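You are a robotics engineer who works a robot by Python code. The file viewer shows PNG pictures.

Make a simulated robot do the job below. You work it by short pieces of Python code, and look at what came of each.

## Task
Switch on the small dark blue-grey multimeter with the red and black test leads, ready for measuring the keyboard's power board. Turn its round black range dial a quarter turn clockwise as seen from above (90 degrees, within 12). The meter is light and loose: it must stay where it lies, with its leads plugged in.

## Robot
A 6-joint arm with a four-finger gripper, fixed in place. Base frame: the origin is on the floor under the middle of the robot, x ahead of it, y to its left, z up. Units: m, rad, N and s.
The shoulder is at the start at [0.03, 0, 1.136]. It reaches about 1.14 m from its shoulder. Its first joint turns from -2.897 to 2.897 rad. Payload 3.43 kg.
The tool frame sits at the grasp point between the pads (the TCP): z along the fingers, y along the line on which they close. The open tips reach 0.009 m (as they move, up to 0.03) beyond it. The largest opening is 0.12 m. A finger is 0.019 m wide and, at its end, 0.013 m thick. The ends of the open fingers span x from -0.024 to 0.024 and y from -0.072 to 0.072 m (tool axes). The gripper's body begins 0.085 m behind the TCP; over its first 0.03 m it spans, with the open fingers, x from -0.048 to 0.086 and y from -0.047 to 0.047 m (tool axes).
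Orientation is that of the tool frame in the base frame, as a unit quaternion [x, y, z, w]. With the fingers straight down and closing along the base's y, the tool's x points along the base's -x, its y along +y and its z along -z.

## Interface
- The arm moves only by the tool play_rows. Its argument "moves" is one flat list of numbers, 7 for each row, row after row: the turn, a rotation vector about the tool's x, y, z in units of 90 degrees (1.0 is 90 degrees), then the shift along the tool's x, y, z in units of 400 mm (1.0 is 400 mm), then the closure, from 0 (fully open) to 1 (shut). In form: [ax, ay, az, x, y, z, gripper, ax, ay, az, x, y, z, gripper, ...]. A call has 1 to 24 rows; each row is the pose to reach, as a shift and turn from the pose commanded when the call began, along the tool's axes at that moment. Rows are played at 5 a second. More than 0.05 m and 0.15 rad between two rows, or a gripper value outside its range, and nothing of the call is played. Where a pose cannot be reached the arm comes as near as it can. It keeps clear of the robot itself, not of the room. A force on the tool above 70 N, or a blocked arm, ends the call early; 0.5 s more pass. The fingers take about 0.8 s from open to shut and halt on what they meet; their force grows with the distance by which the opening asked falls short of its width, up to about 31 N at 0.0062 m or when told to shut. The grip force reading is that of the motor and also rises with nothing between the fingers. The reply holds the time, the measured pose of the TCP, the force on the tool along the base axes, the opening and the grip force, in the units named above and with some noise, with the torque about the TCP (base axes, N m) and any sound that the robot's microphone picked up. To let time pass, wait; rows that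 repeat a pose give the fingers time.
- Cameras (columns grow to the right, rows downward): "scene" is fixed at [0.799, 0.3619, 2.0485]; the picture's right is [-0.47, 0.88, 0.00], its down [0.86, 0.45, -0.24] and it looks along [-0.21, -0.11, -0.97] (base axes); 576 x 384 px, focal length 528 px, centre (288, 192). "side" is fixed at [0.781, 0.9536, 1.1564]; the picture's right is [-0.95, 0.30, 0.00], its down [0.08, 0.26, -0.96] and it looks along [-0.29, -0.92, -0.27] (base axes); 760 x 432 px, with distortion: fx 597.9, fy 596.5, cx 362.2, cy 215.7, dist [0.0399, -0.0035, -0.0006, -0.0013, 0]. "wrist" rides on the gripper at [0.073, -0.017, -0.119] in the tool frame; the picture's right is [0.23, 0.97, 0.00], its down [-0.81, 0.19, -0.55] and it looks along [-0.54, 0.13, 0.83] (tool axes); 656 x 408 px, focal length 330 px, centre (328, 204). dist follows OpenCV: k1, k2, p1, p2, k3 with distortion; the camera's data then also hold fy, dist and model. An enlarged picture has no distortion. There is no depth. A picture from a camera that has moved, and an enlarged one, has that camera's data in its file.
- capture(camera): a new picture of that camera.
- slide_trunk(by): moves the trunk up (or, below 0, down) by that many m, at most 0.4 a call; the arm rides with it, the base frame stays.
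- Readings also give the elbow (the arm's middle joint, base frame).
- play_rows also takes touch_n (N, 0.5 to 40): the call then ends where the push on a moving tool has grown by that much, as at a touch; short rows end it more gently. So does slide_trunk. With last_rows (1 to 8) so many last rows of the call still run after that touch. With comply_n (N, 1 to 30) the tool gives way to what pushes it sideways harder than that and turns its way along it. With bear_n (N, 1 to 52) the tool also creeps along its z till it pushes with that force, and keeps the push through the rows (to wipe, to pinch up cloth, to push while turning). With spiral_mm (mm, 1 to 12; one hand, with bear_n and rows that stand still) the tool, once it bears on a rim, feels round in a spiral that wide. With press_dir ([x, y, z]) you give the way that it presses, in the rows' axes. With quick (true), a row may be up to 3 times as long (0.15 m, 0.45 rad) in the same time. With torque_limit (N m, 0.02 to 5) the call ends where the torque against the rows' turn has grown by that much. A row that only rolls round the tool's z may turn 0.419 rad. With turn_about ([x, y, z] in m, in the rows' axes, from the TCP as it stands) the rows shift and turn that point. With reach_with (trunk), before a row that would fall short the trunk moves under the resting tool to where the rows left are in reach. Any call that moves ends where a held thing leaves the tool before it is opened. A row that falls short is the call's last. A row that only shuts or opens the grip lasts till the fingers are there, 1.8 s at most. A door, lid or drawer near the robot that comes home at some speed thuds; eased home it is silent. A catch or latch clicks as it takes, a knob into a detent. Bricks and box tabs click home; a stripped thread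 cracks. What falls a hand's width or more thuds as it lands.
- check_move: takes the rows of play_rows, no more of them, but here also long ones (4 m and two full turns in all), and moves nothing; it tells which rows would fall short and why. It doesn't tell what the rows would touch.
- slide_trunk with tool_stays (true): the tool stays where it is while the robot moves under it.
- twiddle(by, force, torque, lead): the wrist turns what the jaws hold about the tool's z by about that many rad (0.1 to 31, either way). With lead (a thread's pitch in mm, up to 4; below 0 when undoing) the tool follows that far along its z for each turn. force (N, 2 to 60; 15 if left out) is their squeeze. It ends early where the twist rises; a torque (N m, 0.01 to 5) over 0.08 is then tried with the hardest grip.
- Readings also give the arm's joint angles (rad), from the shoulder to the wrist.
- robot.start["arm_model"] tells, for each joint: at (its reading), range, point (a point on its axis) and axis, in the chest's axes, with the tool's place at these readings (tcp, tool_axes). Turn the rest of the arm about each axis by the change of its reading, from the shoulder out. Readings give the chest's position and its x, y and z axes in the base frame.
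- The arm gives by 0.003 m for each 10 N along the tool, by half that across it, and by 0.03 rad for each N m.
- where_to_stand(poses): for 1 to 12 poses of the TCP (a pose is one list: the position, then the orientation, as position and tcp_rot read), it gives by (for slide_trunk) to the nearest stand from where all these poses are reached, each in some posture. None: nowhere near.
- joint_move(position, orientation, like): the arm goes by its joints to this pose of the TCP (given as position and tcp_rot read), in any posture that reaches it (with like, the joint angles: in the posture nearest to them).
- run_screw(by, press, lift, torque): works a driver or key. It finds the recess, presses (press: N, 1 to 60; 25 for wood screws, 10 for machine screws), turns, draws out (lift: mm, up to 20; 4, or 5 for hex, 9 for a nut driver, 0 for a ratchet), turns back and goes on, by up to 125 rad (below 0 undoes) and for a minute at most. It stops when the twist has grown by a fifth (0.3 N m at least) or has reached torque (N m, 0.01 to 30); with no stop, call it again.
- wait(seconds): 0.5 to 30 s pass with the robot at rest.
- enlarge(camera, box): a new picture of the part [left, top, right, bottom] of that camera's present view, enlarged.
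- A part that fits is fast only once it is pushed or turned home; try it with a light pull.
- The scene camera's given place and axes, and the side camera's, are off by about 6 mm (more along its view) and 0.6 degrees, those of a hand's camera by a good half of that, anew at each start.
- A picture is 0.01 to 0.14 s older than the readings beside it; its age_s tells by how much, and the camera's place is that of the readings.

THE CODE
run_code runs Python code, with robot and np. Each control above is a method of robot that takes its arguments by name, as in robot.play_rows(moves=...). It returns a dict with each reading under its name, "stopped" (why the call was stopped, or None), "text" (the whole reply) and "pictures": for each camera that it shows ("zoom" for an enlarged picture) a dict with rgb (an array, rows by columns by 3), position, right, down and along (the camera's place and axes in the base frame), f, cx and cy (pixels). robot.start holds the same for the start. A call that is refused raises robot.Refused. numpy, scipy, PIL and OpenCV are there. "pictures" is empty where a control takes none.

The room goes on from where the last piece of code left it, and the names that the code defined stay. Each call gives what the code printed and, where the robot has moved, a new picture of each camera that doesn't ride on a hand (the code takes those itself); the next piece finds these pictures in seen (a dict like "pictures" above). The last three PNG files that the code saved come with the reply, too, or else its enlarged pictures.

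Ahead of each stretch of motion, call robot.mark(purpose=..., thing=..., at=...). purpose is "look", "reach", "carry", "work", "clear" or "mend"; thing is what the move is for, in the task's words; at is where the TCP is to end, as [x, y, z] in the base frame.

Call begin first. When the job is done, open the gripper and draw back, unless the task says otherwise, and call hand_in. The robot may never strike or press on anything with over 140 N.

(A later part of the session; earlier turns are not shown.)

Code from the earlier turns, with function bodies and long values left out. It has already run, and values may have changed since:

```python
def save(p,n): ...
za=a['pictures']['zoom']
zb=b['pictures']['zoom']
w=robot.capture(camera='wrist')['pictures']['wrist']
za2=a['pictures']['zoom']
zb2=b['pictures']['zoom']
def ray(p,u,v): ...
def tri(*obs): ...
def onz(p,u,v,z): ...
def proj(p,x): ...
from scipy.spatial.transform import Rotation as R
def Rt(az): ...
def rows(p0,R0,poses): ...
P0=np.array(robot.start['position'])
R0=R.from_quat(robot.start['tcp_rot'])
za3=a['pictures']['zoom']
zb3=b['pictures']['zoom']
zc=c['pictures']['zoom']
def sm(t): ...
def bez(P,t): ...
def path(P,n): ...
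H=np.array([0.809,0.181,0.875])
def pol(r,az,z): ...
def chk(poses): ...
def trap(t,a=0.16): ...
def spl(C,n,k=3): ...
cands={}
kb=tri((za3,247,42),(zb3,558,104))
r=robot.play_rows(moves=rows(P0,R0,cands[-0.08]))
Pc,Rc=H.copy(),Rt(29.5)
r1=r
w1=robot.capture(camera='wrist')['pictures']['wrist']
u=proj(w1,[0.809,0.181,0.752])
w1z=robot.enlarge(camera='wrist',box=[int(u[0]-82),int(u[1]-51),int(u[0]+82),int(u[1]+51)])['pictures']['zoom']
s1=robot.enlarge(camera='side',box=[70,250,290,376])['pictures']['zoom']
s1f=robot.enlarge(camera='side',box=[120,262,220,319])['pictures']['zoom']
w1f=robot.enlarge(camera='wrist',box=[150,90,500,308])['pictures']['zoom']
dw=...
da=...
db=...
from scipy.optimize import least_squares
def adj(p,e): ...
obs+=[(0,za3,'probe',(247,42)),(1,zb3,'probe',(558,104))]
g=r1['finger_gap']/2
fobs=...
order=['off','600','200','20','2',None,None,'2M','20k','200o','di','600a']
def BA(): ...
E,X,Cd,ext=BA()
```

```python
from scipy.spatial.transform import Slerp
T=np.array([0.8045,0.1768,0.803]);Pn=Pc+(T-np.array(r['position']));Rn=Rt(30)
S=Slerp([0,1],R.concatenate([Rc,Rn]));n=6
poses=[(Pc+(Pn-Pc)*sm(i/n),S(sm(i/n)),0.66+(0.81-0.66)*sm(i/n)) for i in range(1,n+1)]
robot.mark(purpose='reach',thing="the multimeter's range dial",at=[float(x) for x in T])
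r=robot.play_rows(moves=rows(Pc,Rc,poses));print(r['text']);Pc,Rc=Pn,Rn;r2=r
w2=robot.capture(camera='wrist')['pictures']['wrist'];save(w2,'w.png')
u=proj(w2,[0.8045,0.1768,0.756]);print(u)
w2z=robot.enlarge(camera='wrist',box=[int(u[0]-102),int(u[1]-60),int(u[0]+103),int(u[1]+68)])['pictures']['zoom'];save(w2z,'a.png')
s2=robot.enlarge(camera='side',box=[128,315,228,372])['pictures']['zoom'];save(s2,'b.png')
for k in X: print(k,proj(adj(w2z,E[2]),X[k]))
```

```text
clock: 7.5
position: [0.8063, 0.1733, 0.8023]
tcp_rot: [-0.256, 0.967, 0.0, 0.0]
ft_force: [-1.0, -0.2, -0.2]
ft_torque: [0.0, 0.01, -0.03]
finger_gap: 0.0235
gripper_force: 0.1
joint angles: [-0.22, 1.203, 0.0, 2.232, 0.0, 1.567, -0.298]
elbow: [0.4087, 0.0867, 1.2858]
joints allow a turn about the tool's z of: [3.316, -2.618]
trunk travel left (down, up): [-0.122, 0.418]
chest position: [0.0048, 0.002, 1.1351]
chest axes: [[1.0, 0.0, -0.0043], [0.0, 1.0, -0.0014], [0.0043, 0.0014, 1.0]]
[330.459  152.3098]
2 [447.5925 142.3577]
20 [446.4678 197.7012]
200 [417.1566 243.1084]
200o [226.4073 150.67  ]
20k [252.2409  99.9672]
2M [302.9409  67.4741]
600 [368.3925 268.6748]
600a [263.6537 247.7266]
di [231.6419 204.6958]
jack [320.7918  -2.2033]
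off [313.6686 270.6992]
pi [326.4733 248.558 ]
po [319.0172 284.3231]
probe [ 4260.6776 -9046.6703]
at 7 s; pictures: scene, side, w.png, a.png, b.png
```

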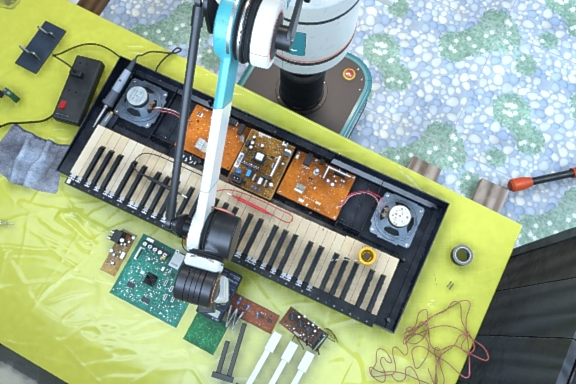

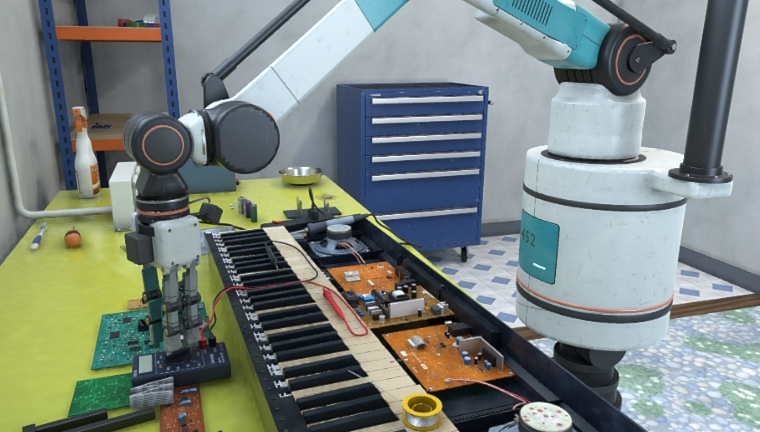

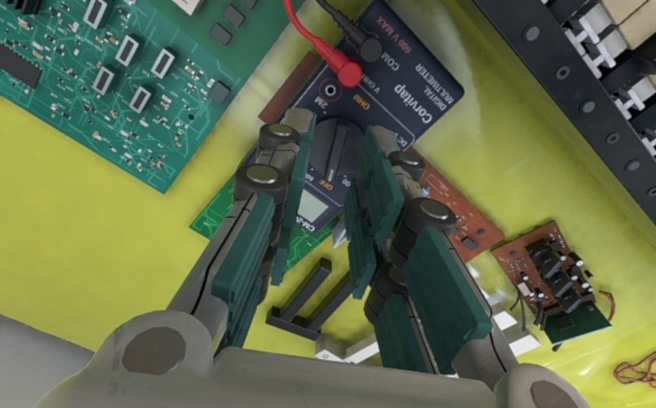

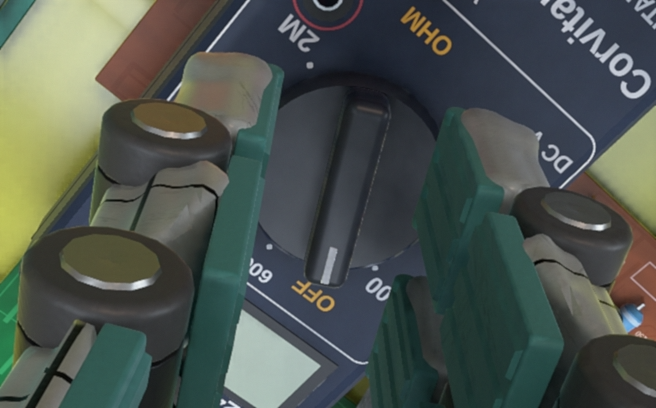

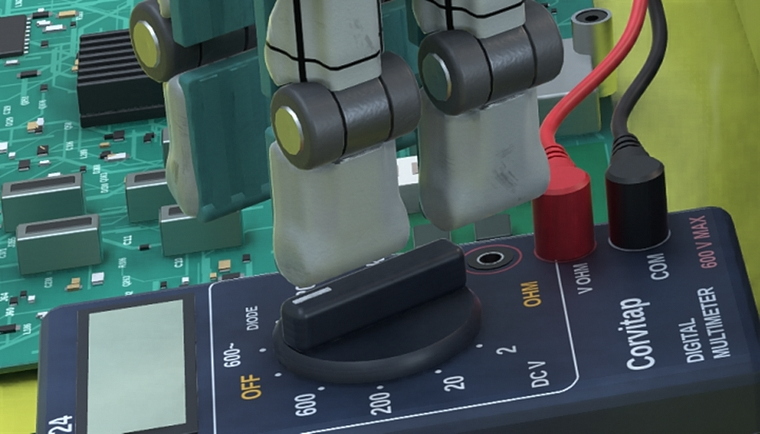

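```python
def camtool(p,rr):
    Rr=R.from_quat(rr['tcp_rot']);return Rr.inv().apply(np.array(p['position'])-rr['position'])
print(camtool(w,robot.start),camtool(w1,r1),camtool(w2,r2),w2['position'],w2z['position'])
print(robot.capture(camera='wrist')['pictures']['wrist']['position'])
obs+=[(2,w2z,k,v) for k,v in {'2M':(310,64.5),'600':(374.5,268),'600a':(269.5,247),'pi':(333,248),'po':(325.5,283)}.items()]
g=r2['finger_gap']/2
fobs+=[(2,w2z,r2,(0.024,-g),1,(285,68)),(2,w2z,r2,(0.024,g),1,(448,105)),(2,w2z,r2,(-0.005,g),1,(395,274)),(1,s2,r2,(-0.024,-g),1,(206,221))]
E,X,Cd,ext=BA()
R2=R.from_quat(r2['tcp_rot']);print('dial in tool',R2.inv().apply(Cd-r2['position']),R2.inv().apply(X['pi']-r2['position']),R2.inv().apply(X['po']-r2['position']))
for uv in [(333,248),(325.5,283),(370,110)]:
    print(R2.inv().apply(onz(adj(w2z,E[2]),*uv,X['pi'][2])-r2['position']))
for k in ['2M','600','600a','pi','po']: print(k,proj(adj(w2z,E[2]),X[k]),proj(adj(w1z,E[2]),X[k])-dw[k])
print(Pc)
```

```text
[ 0.0737 -0.0169 -0.1193] [ 0.0724 -0.017  -0.1194] [ 0.0735 -0.015  -0.1194] [0.7498 0.1239 0.9217] [0.7498 0.1239 0.9217]
[0.7498 0.1239 0.9217]
2 (0.024, -0.02015) [ 9.8852 -5.1564]
2 (0.024, 0.02015) [ 4.4721 -5.5219]
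2 (-0.005, 0.02015) [ 5.2067 -2.0974]
2 (-0.024, 0.02015) [2.9872 7.6699]
1 (-0.024, -0.02015) [0.3336 0.7492]
1 (-0.005, -0.02015) [ 2.1987 -1.0061]
1 (-0.024, -0.05975) [-0.7535  1.1642]
1 (-0.005, -0.05975) [-1.9335  0.4103]
1 (0.005, -0.05975) [ 0.5499 -0.0248]
1 (0.024, -0.05975) [ 0.3746 -0.7248]
2 (0.024, -0.01175) [-1.0859  0.6506]
2 (0.024, 0.01175) [-5.4227 -0.2975]
2 (-0.005, 0.01175) [-5.3962  1.5811]
1 (-0.024, -0.01175) [-5.3932  0.3668]
cost 34.21015513780383 
 [[-0.0004 -0.0028  0.0024  0.0076  0.0016 -0.0018]
 [ 0.0004 -0.0024  0.0003  0.0024 -0.004  -0.0005]
 [-0.0047 -0.0004  0.0016 -0.0008  0.0076  0.0088]] ext [0.0293 0.0289]
centre [0.8048 0.1768 0.7475] az 30.266122005234326 r 0.019951942066178955 0.01995965651236163 n [-0.0051 -0.0105  0.9999] ptr [0.8123 0.181  0.7599] [0.8181 0.1846 0.7603]
dial in tool [-0.0004  0.0038  0.0548] [-0.009   0.0037  0.0424] [-0.0159  0.004   0.042 ]
[-0.0091  0.0037  0.0424]
[-0.016   0.0041  0.0424]
[0.0161 0.0036 0.0424]
2M [309.1396  65.1551] [ 0.4705 -0.7386]
600 [373.8239 267.8941] [0.1425 0.2422]
600a [269.0064 247.1375] [ 0.5292 -0.1631]
pi [332.768  247.6391] [1.0573 0.1539]
po [325.1568 283.1414] [ 0.8496 -0.0652]
[0.8064 0.1778 0.8003]
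at 7 s; pictures: none, as the robot has not moved
```

```python
def camR(p): return R.from_matrix(np.array([p['right'],p['down'],p['along']]).T)
rel=[R.from_quat(rr['tcp_rot']).inv()*camR(p) for p,rr in [(w,robot.start),(w1,r1),(w2,r2)]]
print([np.degrees((rel[0].inv()*x).as_rotvec()) for x in rel])
Rtc=R.concatenate(rel).mean();ptc=np.array([0.073,-0.017,-0.1193])
def toolpose(p):
    Rr=camR(p)*Rtc.inv();return dict(position=np.array(p['position'])-Rr.apply(ptc),tcp_rot=Rr.as_quat())
def show(t):
    M=R.from_quat(t['tcp_rot']).as_matrix();print('tcp',t['position'],'az',np.degrees(np.arctan2(-M[1,0],-M[0,0])),'z',M[:,2])
t1,t2=toolpose(w1),toolpose(w2);show(toolpose(w));show(t1);show(t2)
fobs=[(c,p,t1 if rr is r1 else t2 if rr is r2 else rr,xy,ei,uv) for c,p,rr,xy,ei,uv in fobs]
E,X,Cd,ext=BA()
R2=R.from_quat(t2['tcp_rot']);print('dial in tool',R2.inv().apply(Cd-t2['position']))
for uv in [(333,248),(325.5,283),(370,110)]:
    print(R2.inv().apply(onz(adj(w2z,E[2]),*uv,X['pi'][2])-t2['position']))
```

```text
[array([0., 0., 0.]), array([ 0.1047, -0.0111,  0.219 ]), array([ 0.0497,  0.1059, -0.0272])]
tcp [0.2695 0.3085 1.0436] az 0.03585557530176704 z [-0.0009 -0.0008 -1.    ]
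tcp [0.8076 0.1802 0.8778] az 29.39255577911086 z [ 0.0021  0.003  -1.    ]
tcp [0.8047 0.1749 0.8024] az 29.77324324342638 z [-0.0001  0.0002 -1.    ]
2 (0.024, -0.02015) [ 3.659  -4.4853]
2 (0.024, 0.02015) [-2.2362 -4.7698]
2 (-0.005, 0.02015) [-0.9139 -1.8964]
2 (-0.024, 0.02015) [-2.8089  7.5768]
1 (-0.024, -0.02015) [-4.3021  0.3855]
1 (-0.005, -0.02015) [-2.2271 -1.0216]
1 (-0.024, -0.05975) [-0.7014  1.3411]
1 (-0.005, -0.05975) [-1.9454  0.8322]
1 (0.005, -0.05975) [0.5039 0.5248]
1 (0.024, -0.05975) [0.2632 0.0651]
2 (0.024, -0.01175) [ 4.4518 -0.3257]
2 (0.024, 0.01175) [ 0.3334 -1.71  ]
2 (-0.005, 0.01175) [0.34   0.5837]
1 (-0.024, -0.01175) [-0.0953 -0.8772]
cost 24.525710502493542 
 [[-0.0004 -0.0026  0.0035  0.0077  0.0026 -0.0024]
 [-0.0003 -0.0004 -0.      0.0035 -0.003  -0.0043]
 [-0.0031 -0.0013  0.0029 -0.0013  0.0066  0.0098]] ext [0.0315 0.0304]
centre [0.804  0.178  0.7458] az 30.25222954445225 r 0.019958141084796818 0.019968384810533524 n [-0.0024 -0.0147  0.9999] ptr [0.8116 0.1821 0.7581] [0.8174 0.1858 0.7585]
dial in tool [-0.0009  0.003   0.0566]
[-0.0096  0.0029  0.0443]
[-0.0165  0.0032  0.0443]
[0.0157 0.0029 0.0443]
at 7 s; pictures: none, as the robot has not moved
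```

```python
d=np.array([-0.0009,0.0028,-0.0205]);Pn=Pc+d;n=5
poses=[(Pc+d*[min(1,i/3),min(1,i/3),i/n],Rc,0.81) for i in range(1,n+1)]
robot.mark(purpose='reach',thing="the multimeter's range dial",at=[0.8042,0.1775,0.782])
r=robot.play_rows(moves=rows(Pc,Rc,poses),touch_n=4);print(r['text']);Pc=Pn;r3=r
w3=robot.capture(camera='wrist')['pictures']['wrist'];save(w3,'w.png')
w3z=robot.enlarge(camera='wrist',box=[228,100,433,228])['pictures']['zoom'];save(w3z,'a.png')
s3=robot.enlarge(camera='side',box=[128,325,228,382])['pictures']['zoom'];save(s3,'b.png')
t3=toolpose(w3);show(t3)
for k in ['2M','600','600a','pi','po','jack']: print(k,proj(adj(w3z,E[2]),X[k]))
```

```text
clock: 8.8
position: [0.8055, 0.1781, 0.7804]
tcp_rot: [-0.257, 0.967, 0.0, 0.0]
ft_force: [-0.2, 0.4, 0.6]
ft_torque: [0.05, 0.0, 0.0]
finger_gap: 0.0235
gripper_force: 0.0
joint angles: [-0.225, 1.237, 0.0, 2.255, 0.0, 1.567, -0.295]
elbow: [0.4118, 0.0886, 1.2719]
joints allow a turn about the tool's z of: [3.316, -2.618]
trunk travel left (down, up): [-0.122, 0.418]
chest position: [0.005, 0.0021, 1.1351]
chest axes: [[1.0, 0.0, -0.0044], [0.0, 1.0, -0.0015], [0.0044, 0.0015, 1.0]]
tcp [0.8045 0.1776 0.7825] az 29.73177418269383 z [-0.0002 -0.0002 -1.    ]
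2M [295.2605  71.4415]
600 [368.1604 290.3864]
600a [252.8499 268.2668]
pi [321.8569 272.8154]
po [313.7439 310.9807]
jack [314.1604  -1.7016]
at 9 s; pictures: scene, side, w.png, a.png, b.png
```

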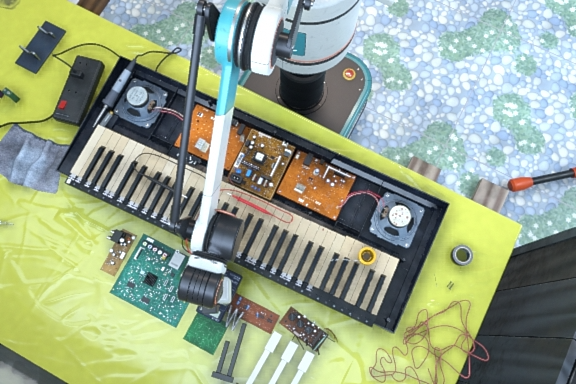

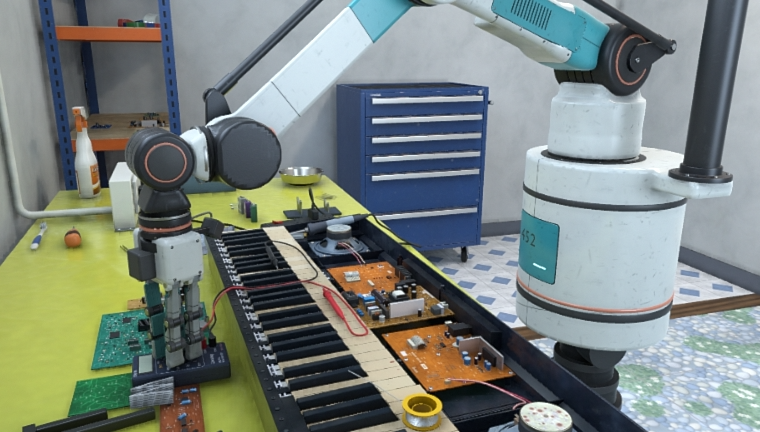

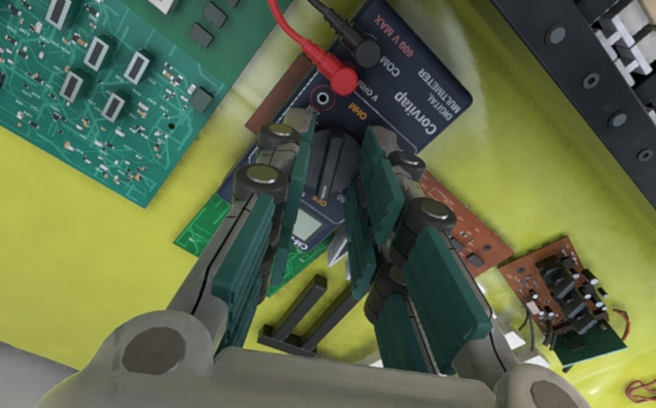

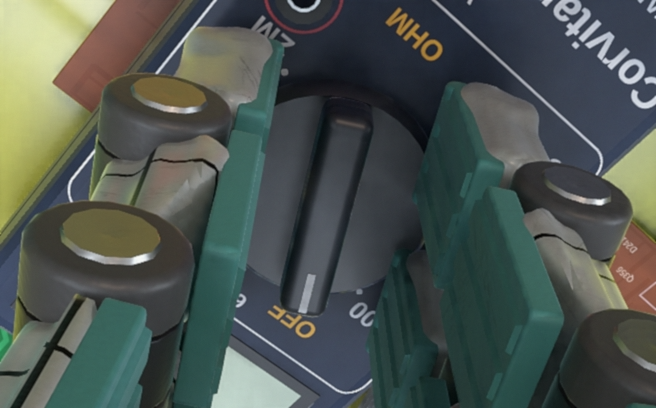

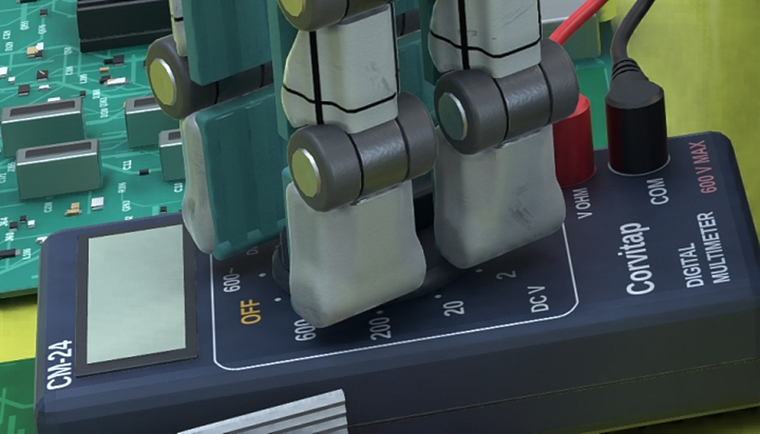

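```python
# joint fit in which each hand pose is free near its readings and the wrist camera is rigid on the hand
def wcam(p,tp,tR,e):
    M=(tR*Rtc).as_matrix()
    return adj(dict(position=tp+tR.apply(ptc),right=M[:,0],down=M[:,1],along=M[:,2],f=p['f'],cx=p['cx'],cy=p['cy']),e)
TP=[(np.array(a['position'])+b['position'])/2 for a,b in [(r1,t1),(r2,t2),(r3,t3)]]
TR=[R.from_quat([a['tcp_rot'],b['tcp_rot']]).mean() for a,b in [(r1,t1),(r2,t2),(r3,t3)]]
obs3=obs+[(2,w3z,k,v) for k,v in {'2M':(284.5,72),'600':(359,291.5),'pi':(310.5,275),'po':(303,312)}.items()]
g=0.01175
fobs3=fobs+[(2,w3z,t3,(0.024,-g),1,(285,42.4)),(2,w3z,t3,(0.024,g),1,(448,79.6)),(2,w3z,t3,(-0.005,g),1,(395,248.5)),(1,s3,t3,(-0.024,-g),1,(221.5,261))]
idx={id(w1z):0,id(w1f):0,id(w2z):1,id(w3z):2,id(t1):0,id(t2):1,id(t3):2}
keys=sorted(X)
def unp(x):
    D=x[20:38].reshape(3,6)
    return x[:18].reshape(3,6),x[18:20],D,[(TP[i]+D[i,:3],R.from_rotvec(D[i,3:])*TR[i]) for i in range(3)],dict(zip(keys,x[38:].reshape(-1,3)))
def res(x):
    E,e,D,T,X=unp(x);out=[]
    cam=lambda c,p: wcam(p,*T[idx[id(p)]],E[2]) if c==2 else adj(p,E[c])
    for c,p,k,uv in obs3: out+=list(proj(cam(c,p),X[k])-uv)
    for c,p,rr,xy,ei,uv in fobs3:
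        tp,tR=(P0,R0) if ei is None else T[idx[id(rr)]]
        out+=list((proj(cam(c,p),tp+tR.apply([*xy,0.009 if ei is None else e[ei]]))-uv)/2.5)
    for c,s in enumerate([1,1,.55]): out+=list(E[c,:3]/(0.0045*s))+list(E[c,3:]/(0.007*s))
    return np.r_[out,(e-0.029)/0.001,D[:,:3].ravel()/0.001,D[:,3:].ravel()/0.002]
s=least_squares(res,np.r_[E.ravel(),ext,np.zeros(18),np.ravel([X[k] for k in keys])],x_scale=0.01)
E,ext,D,T,X=unp(s.x);print(s.cost,ext,'\n',D,'\n',E)
A=np.array([[1,np.cos(i*np.pi/6),np.sin(i*np.pi/6)] for i,k in enumerate(order) if k]);Y=np.array([X[k] for k in order if k])
Cd,a,b=np.linalg.lstsq(A,Y,rcond=None)[0];print(Cd,np.degrees(np.arctan2(a[1],a[0])))
tp,tR=T[2];print([t[0] for t in T])
for P in (Cd,X['pi'],X['po']): print(tR.inv().apply(P-tp))
```

```text
20.236939318894567 [0.0293 0.0288] 
 [[ 0.0004 -0.0001 -0.0003 -0.     -0.0003 -0.0006]
 [ 0.0004 -0.0001 -0.0002 -0.0001 -0.0001  0.0003]
 [-0.0002  0.0001  0.     -0.     -0.0001  0.0001]] 
 [[-0.0002 -0.0027  0.0026  0.0074  0.0015 -0.0019]
 [ 0.0001 -0.0015 -0.0002  0.0033 -0.004  -0.0007]
 [-0.0011 -0.0007  0.0018 -0.003  -0.004   0.0032]]
[0.8051 0.177  0.7474] 30.227411352960637
[array([0.8078, 0.18  , 0.8775]), array([0.8059, 0.174 , 0.8022]), array([0.8049, 0.1779, 0.7815])]
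[ 0.0003 -0.001   0.034 ]
[-0.0084 -0.001   0.0217]
[-0.0152 -0.0008  0.0214]
at 9 s; pictures: none, as the robot has not moved
```

```python
robot.mark(purpose='reach',thing="the multimeter's range dial",at=[0.8051,0.177,0.781])
y,z=-0.001/0.4,0.0008/0.4
r=robot.play_rows(moves=[0,0,0.004,0,y,z,0.86, 0,0,0.004,0,y,z,0.92, 0,0,0.004,0,y,z,0.985]);print(r['text'])
def look(n=''):
    wv=robot.capture(camera='wrist')['pictures']['wrist'];save(wv,'w.png')
    wz=robot.enlarge(camera='wrist',box=[228,80,433,208])['pictures']['zoom'];save(wz,'a.png')
    sv=robot.enlarge(camera='side',box=[115,320,245,410])['pictures']['zoom'];save(sv,'b.png')
    return wv,wz,sv
w4,w4z,s4=look()
```

```text
clock: 9.9
position: [0.805, 0.1775, 0.7807]
tcp_rot: [-0.258, 0.966, -0.001, -0.002]
ft_force: [-0.5, 0.2, 0.2]
mean force: [-0.3, 0.33, 0.09]
ft_torque: [0.02, 0.01, 0.03]
finger_gap: 0.0076
gripper_force: 30.5
joint angles: [-0.225, 1.239, 0.0, 2.253, 0.0, 1.569, -0.295]
elbow: [0.4137, 0.0874, 1.2718]
joints allow a turn about the tool's z of: [3.316, -2.618]
trunk travel left (down, up): [-0.122, 0.418]
chest position: [0.0049, 0.0022, 1.1351]
chest axes: [[1.0, 0.0, -0.0044], [0.0, 1.0, -0.0015], [0.0044, 0.0015, 1.0]]
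at 10 s; pictures: scene, side, w.png, a.png, b.png
```

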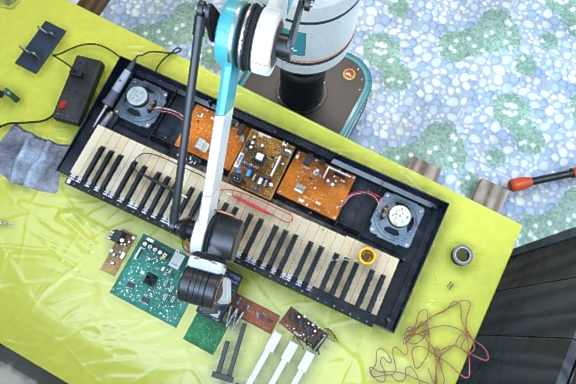

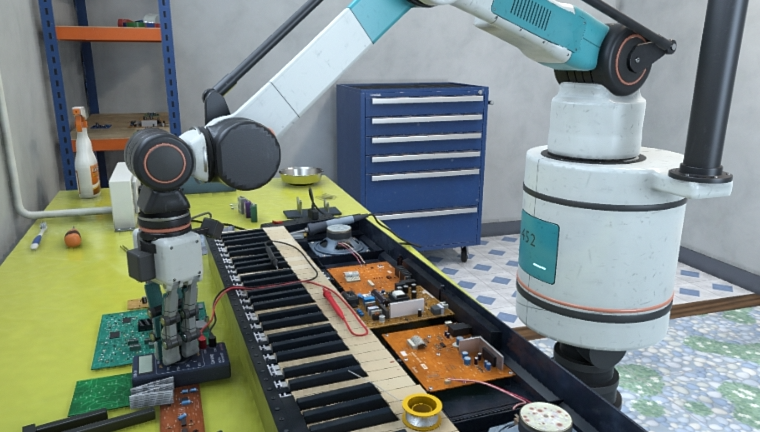

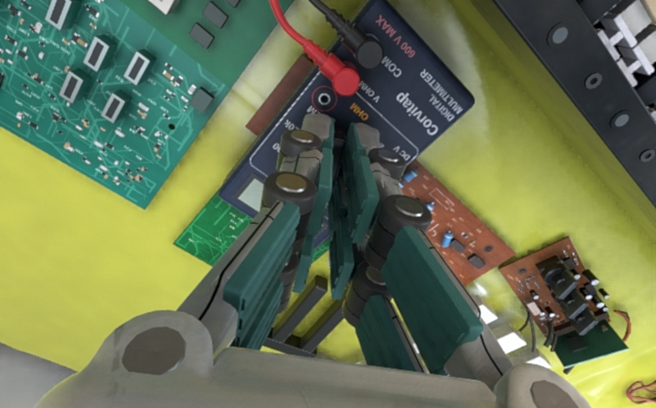

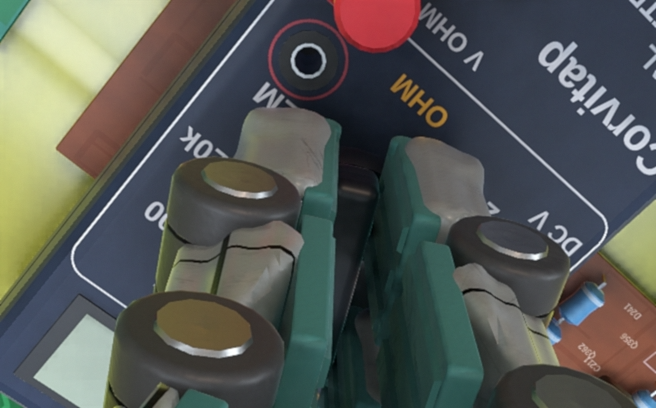

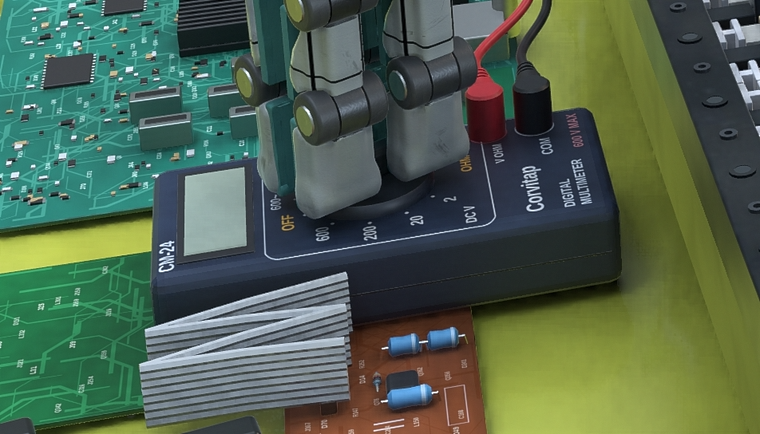

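```python
robot.mark(purpose='work',thing="the multimeter's range dial",at=[0.8051,0.177,0.779])
mv=[]
for a in [0,0,0,2,7,14,21,27,30]: mv+=[0,0,a/90,0,0,0,0.985]
r=robot.play_rows(moves=mv,bear_n=12,torque_limit=0.6);print(r['text']);show(r)
w5,w5z,s5=look()
```

```text
clock: 12.1
position: [0.8049, 0.1773, 0.7805]
tcp_rot: [0.003, 1.0, 0.0, -0.001]
ft_force: [-1.1, -1.4, 12.2]
ft_torque: [0.07, -0.03, 0.02]
finger_gap: 0.0076
gripper_force: 30.9
joint angles: [-0.225, 1.244, 0.0, 2.251, 0.0, 1.569, 0.23]
elbow: [0.4134, 0.0881, 1.2697]
joints allow a turn about the tool's z of: [2.793, -3.142]
trunk travel left (down, up): [-0.122, 0.418]
chest position: [0.0027, 0.0017, 1.1342]
chest axes: [[1.0, 0.0, -0.0031], [0.0, 1.0, -0.0011], [0.0031, 0.0011, 1.0]]
heard: click
tcp [0.8049, 0.1773, 0.7805] az -0.3437739895288648 z [-0.002  0.    -1.   ]
at 12 s; pictures: scene, side, w.png, a.png, b.png
```

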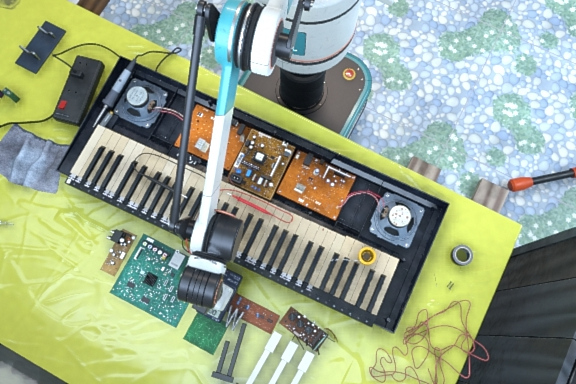

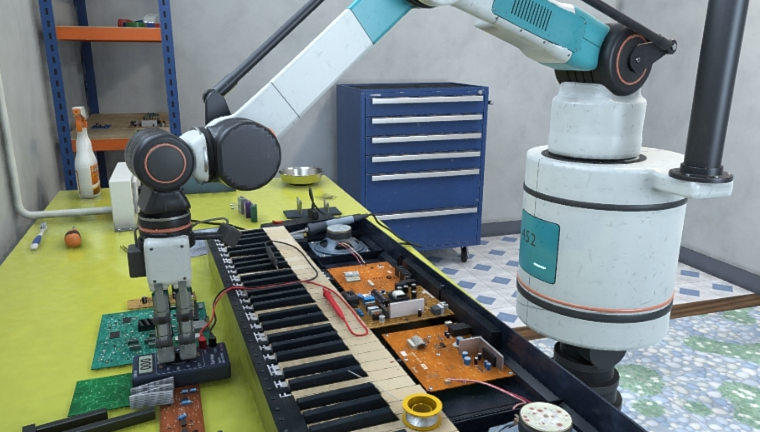

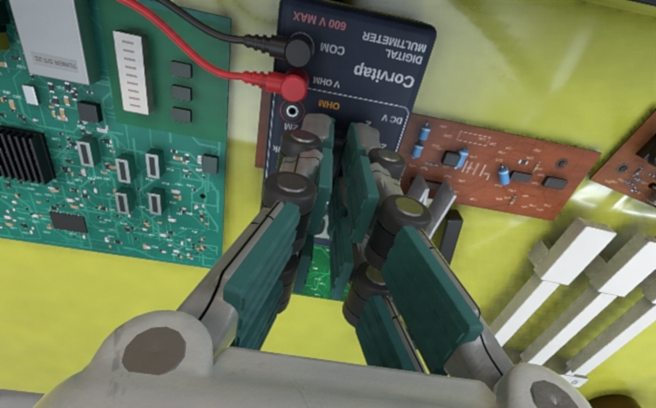

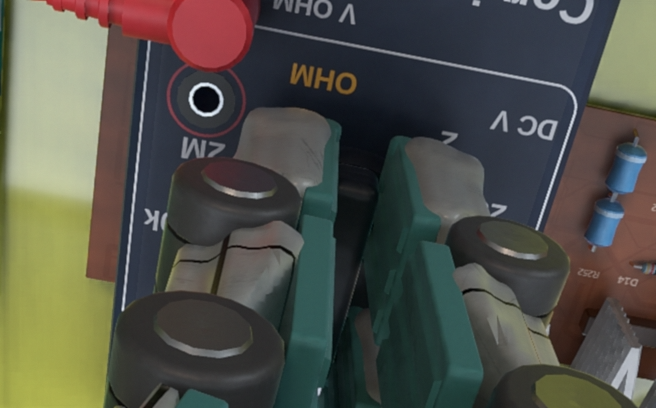

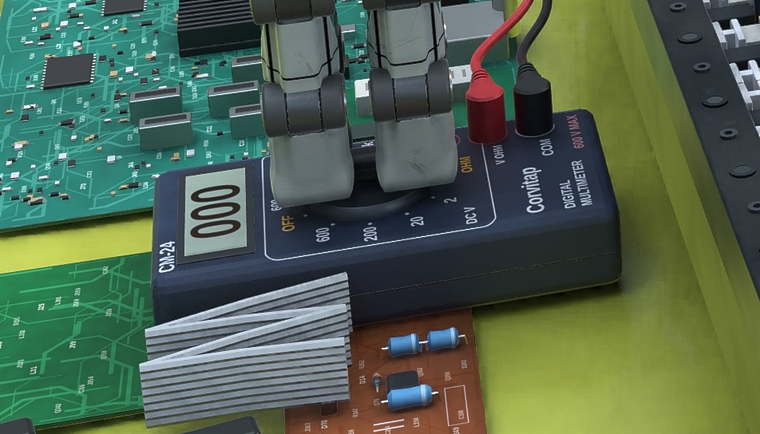

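```python
robot.mark(purpose='work',thing="the multimeter's range dial",at=[0.8051,0.177,0.780])
mv=[]
for a in [3,10,18,26,34,42,50,57,60]: mv+=[0,0,a/90,0,0,0,0.985]
r=robot.play_rows(moves=mv,bear_n=12,torque_limit=0.6);print(r['text']);show(r)
w6,w6z,s6=look()
```

```text
clock: 14.3
position: [0.8047, 0.1771, 0.7804]
tcp_rot: [0.504, 0.864, -0.001, -0.001]
ft_force: [0.5, -0.2, 13.0]
ft_torque: [0.06, 0.02, 0.02]
finger_gap: 0.0076
gripper_force: 30.7
joint angles: [-0.223, 1.244, 0.0, 2.251, 0.002, 1.569, 1.279]
elbow: [0.4129, 0.0838, 1.2704]
joints allow a turn about the tool's z of: [1.745, -4.189]
trunk travel left (down, up): [-0.122, 0.418]
chest position: [0.0027, 0.0017, 1.1342]
chest axes: [[1.0, 0.0, -0.0031], [0.0, 1.0, -0.0012], [0.0031, 0.0012, 1.0]]
heard: click, click
tcp [0.8047, 0.1771, 0.7804] az -60.512930703267315 z [-0.0027 -0.0007 -1.    ]
at 14 s; pictures: scene, side, w.png, a.png, b.png
```

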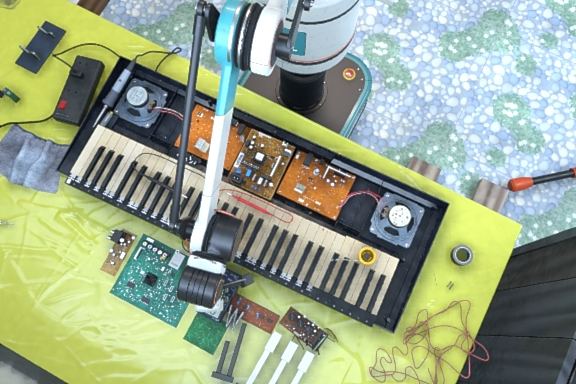

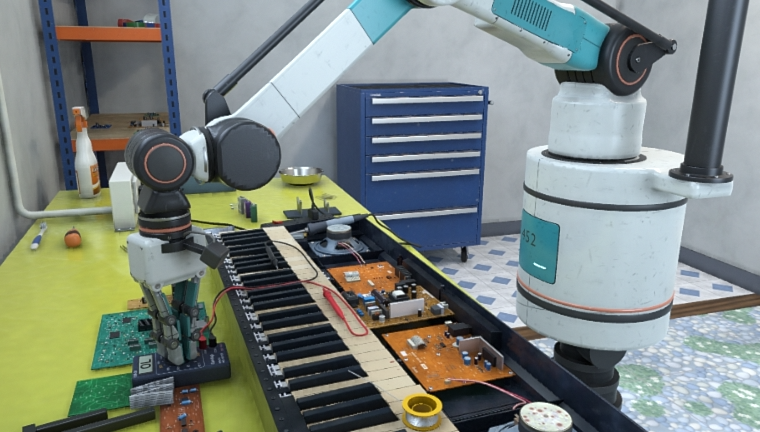

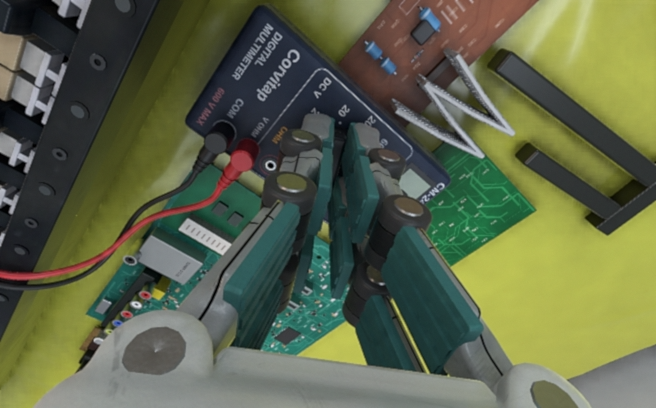

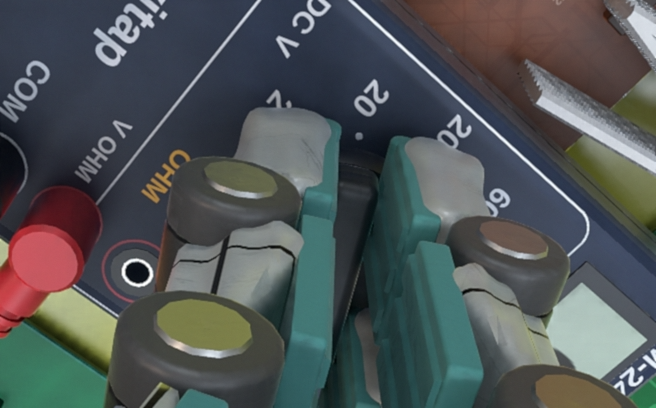

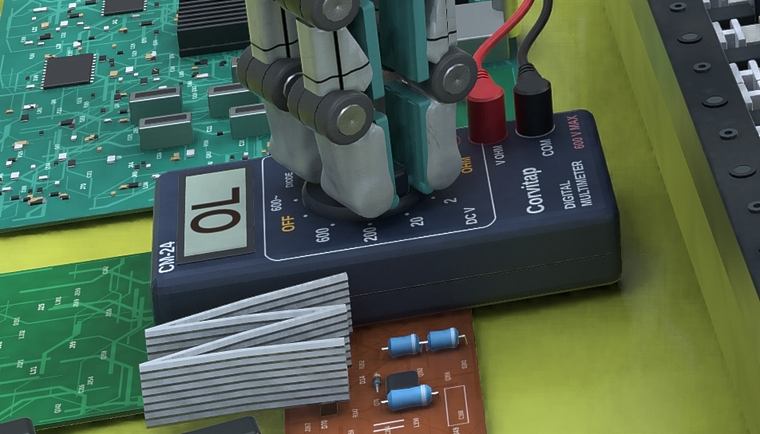

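```python
robot.mark(purpose='clear',thing="the multimeter's range dial",at=[0.805,0.177,0.947])
mv=[]
for up,g in [(0.003,0.985),(0.003,0.84),(0.008,0.84),(0.022,0.84),(0.045,0.84),(0.075,0.8),(0.108,0.6),(0.138,0.4),(0.16,0.2),(0.17,0.0)]: mv+=[0,0,0,0,0,-up/0.4,g]
r=robot.play_rows(moves=mv);print(r['text'])
w7=robot.capture(camera='wrist')['pictures']['wrist'];save(w7,'w.png')
u=proj(w7,Cd)
w7z=robot.enlarge(camera='wrist',box=[int(u[0]-82),int(u[1]-51),int(u[0]+82),int(u[1]+51)])['pictures']['zoom'];save(w7z,'a.png')
s7=robot.enlarge(camera='side',box=[115,320,245,410])['pictures']['zoom'];save(s7,'b.png')
```

```text
clock: 17.0
position: [0.8032, 0.177, 0.9481]
tcp_rot: [0.504, 0.864, -0.001, 0.0]
ft_force: [0.3, 0.2, 0.0]
ft_torque: [-0.02, -0.01, -0.02]
finger_gap: 0.1201
gripper_force: 0.1
joint angles: [-0.225, 0.983, 0.0, 2.035, 0.0, 1.569, 1.281]
elbow: [0.3682, 0.0743, 1.3692]
joints allow a turn about the tool's z of: [1.745, -4.189]
trunk travel left (down, up): [-0.122, 0.418]
chest position: [0.0034, 0.0019, 1.1344]
chest axes: [[1.0, 0.0, -0.004], [0.0, 1.0, -0.0015], [0.004, 0.0015, 1.0]]
at 17 s; pictures: scene, side, w.png, a.png, b.png
```

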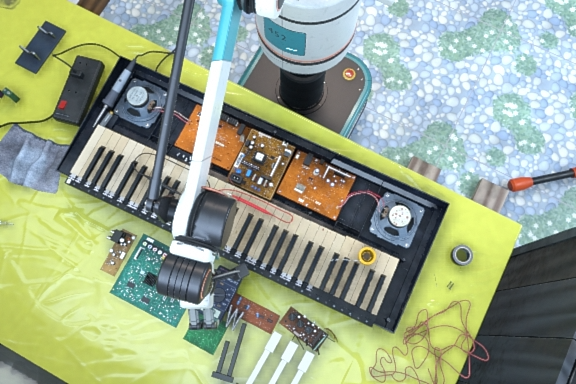

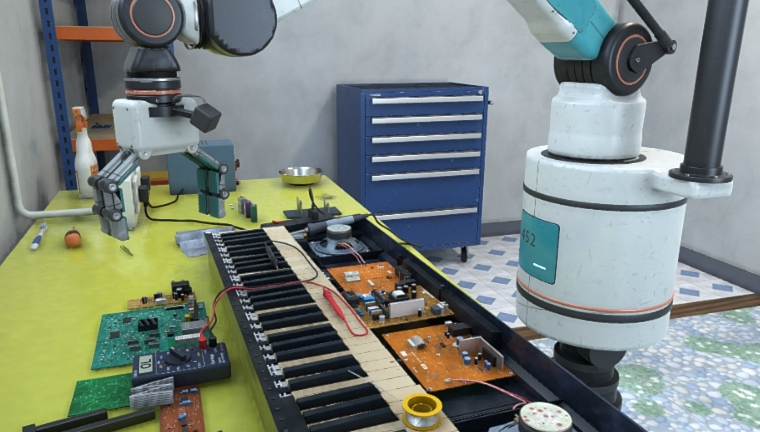

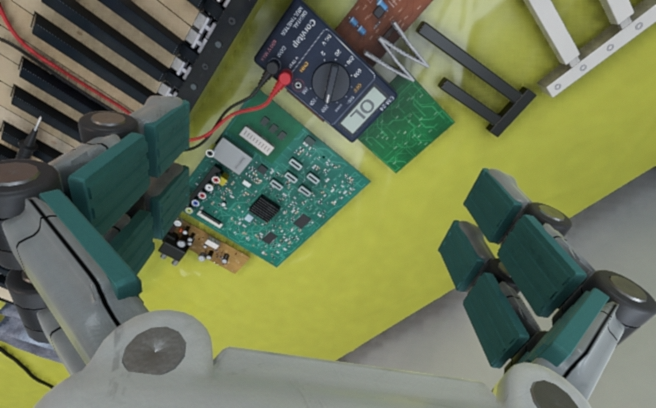

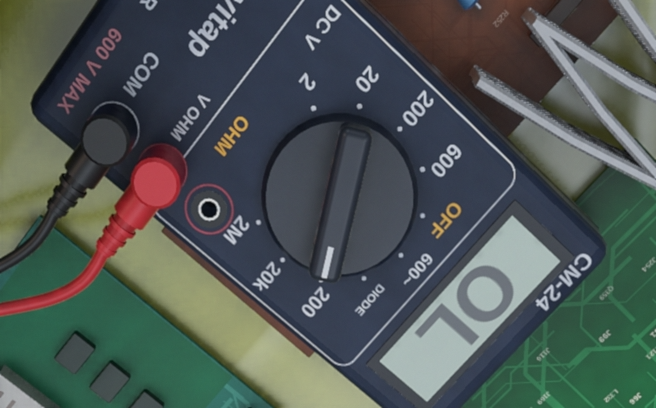

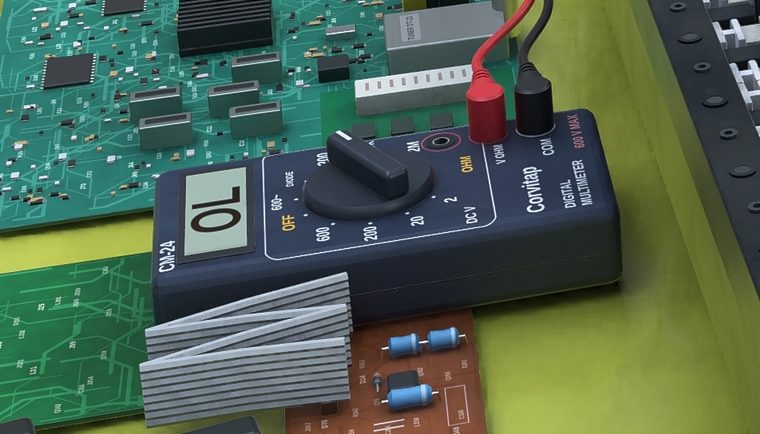

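```python
c=adj(w7z,E[2]);d=onz(c,326,278,0.76)-onz(c,355.5,128,0.76);az=np.degrees(np.arctan2(d[1],d[0]));print('bar heading',az,'turned cw',30.2-az)
d=onz(c,422.5,215.5,Cd[2])-onz(c,259,222,Cd[2]);d0=X['off']-X['2M'];print('body turn',np.degrees(np.arctan2(d[1],d[0])-np.arctan2(d0[1],d0[0])))
print('jack shift',onz(s7,441,141,0.744)-onz(zb,439,140,0.744))
```

```text
bar heading -58.663580712660966 turned cw 88.86358071266096
body turn -0.477292925026996
jack shift [-0.0005  0.0008  0.    ]
at 17 s; pictures: none, as the robot has not moved
```

Request:
hand_in()

```text
Handed in.
```

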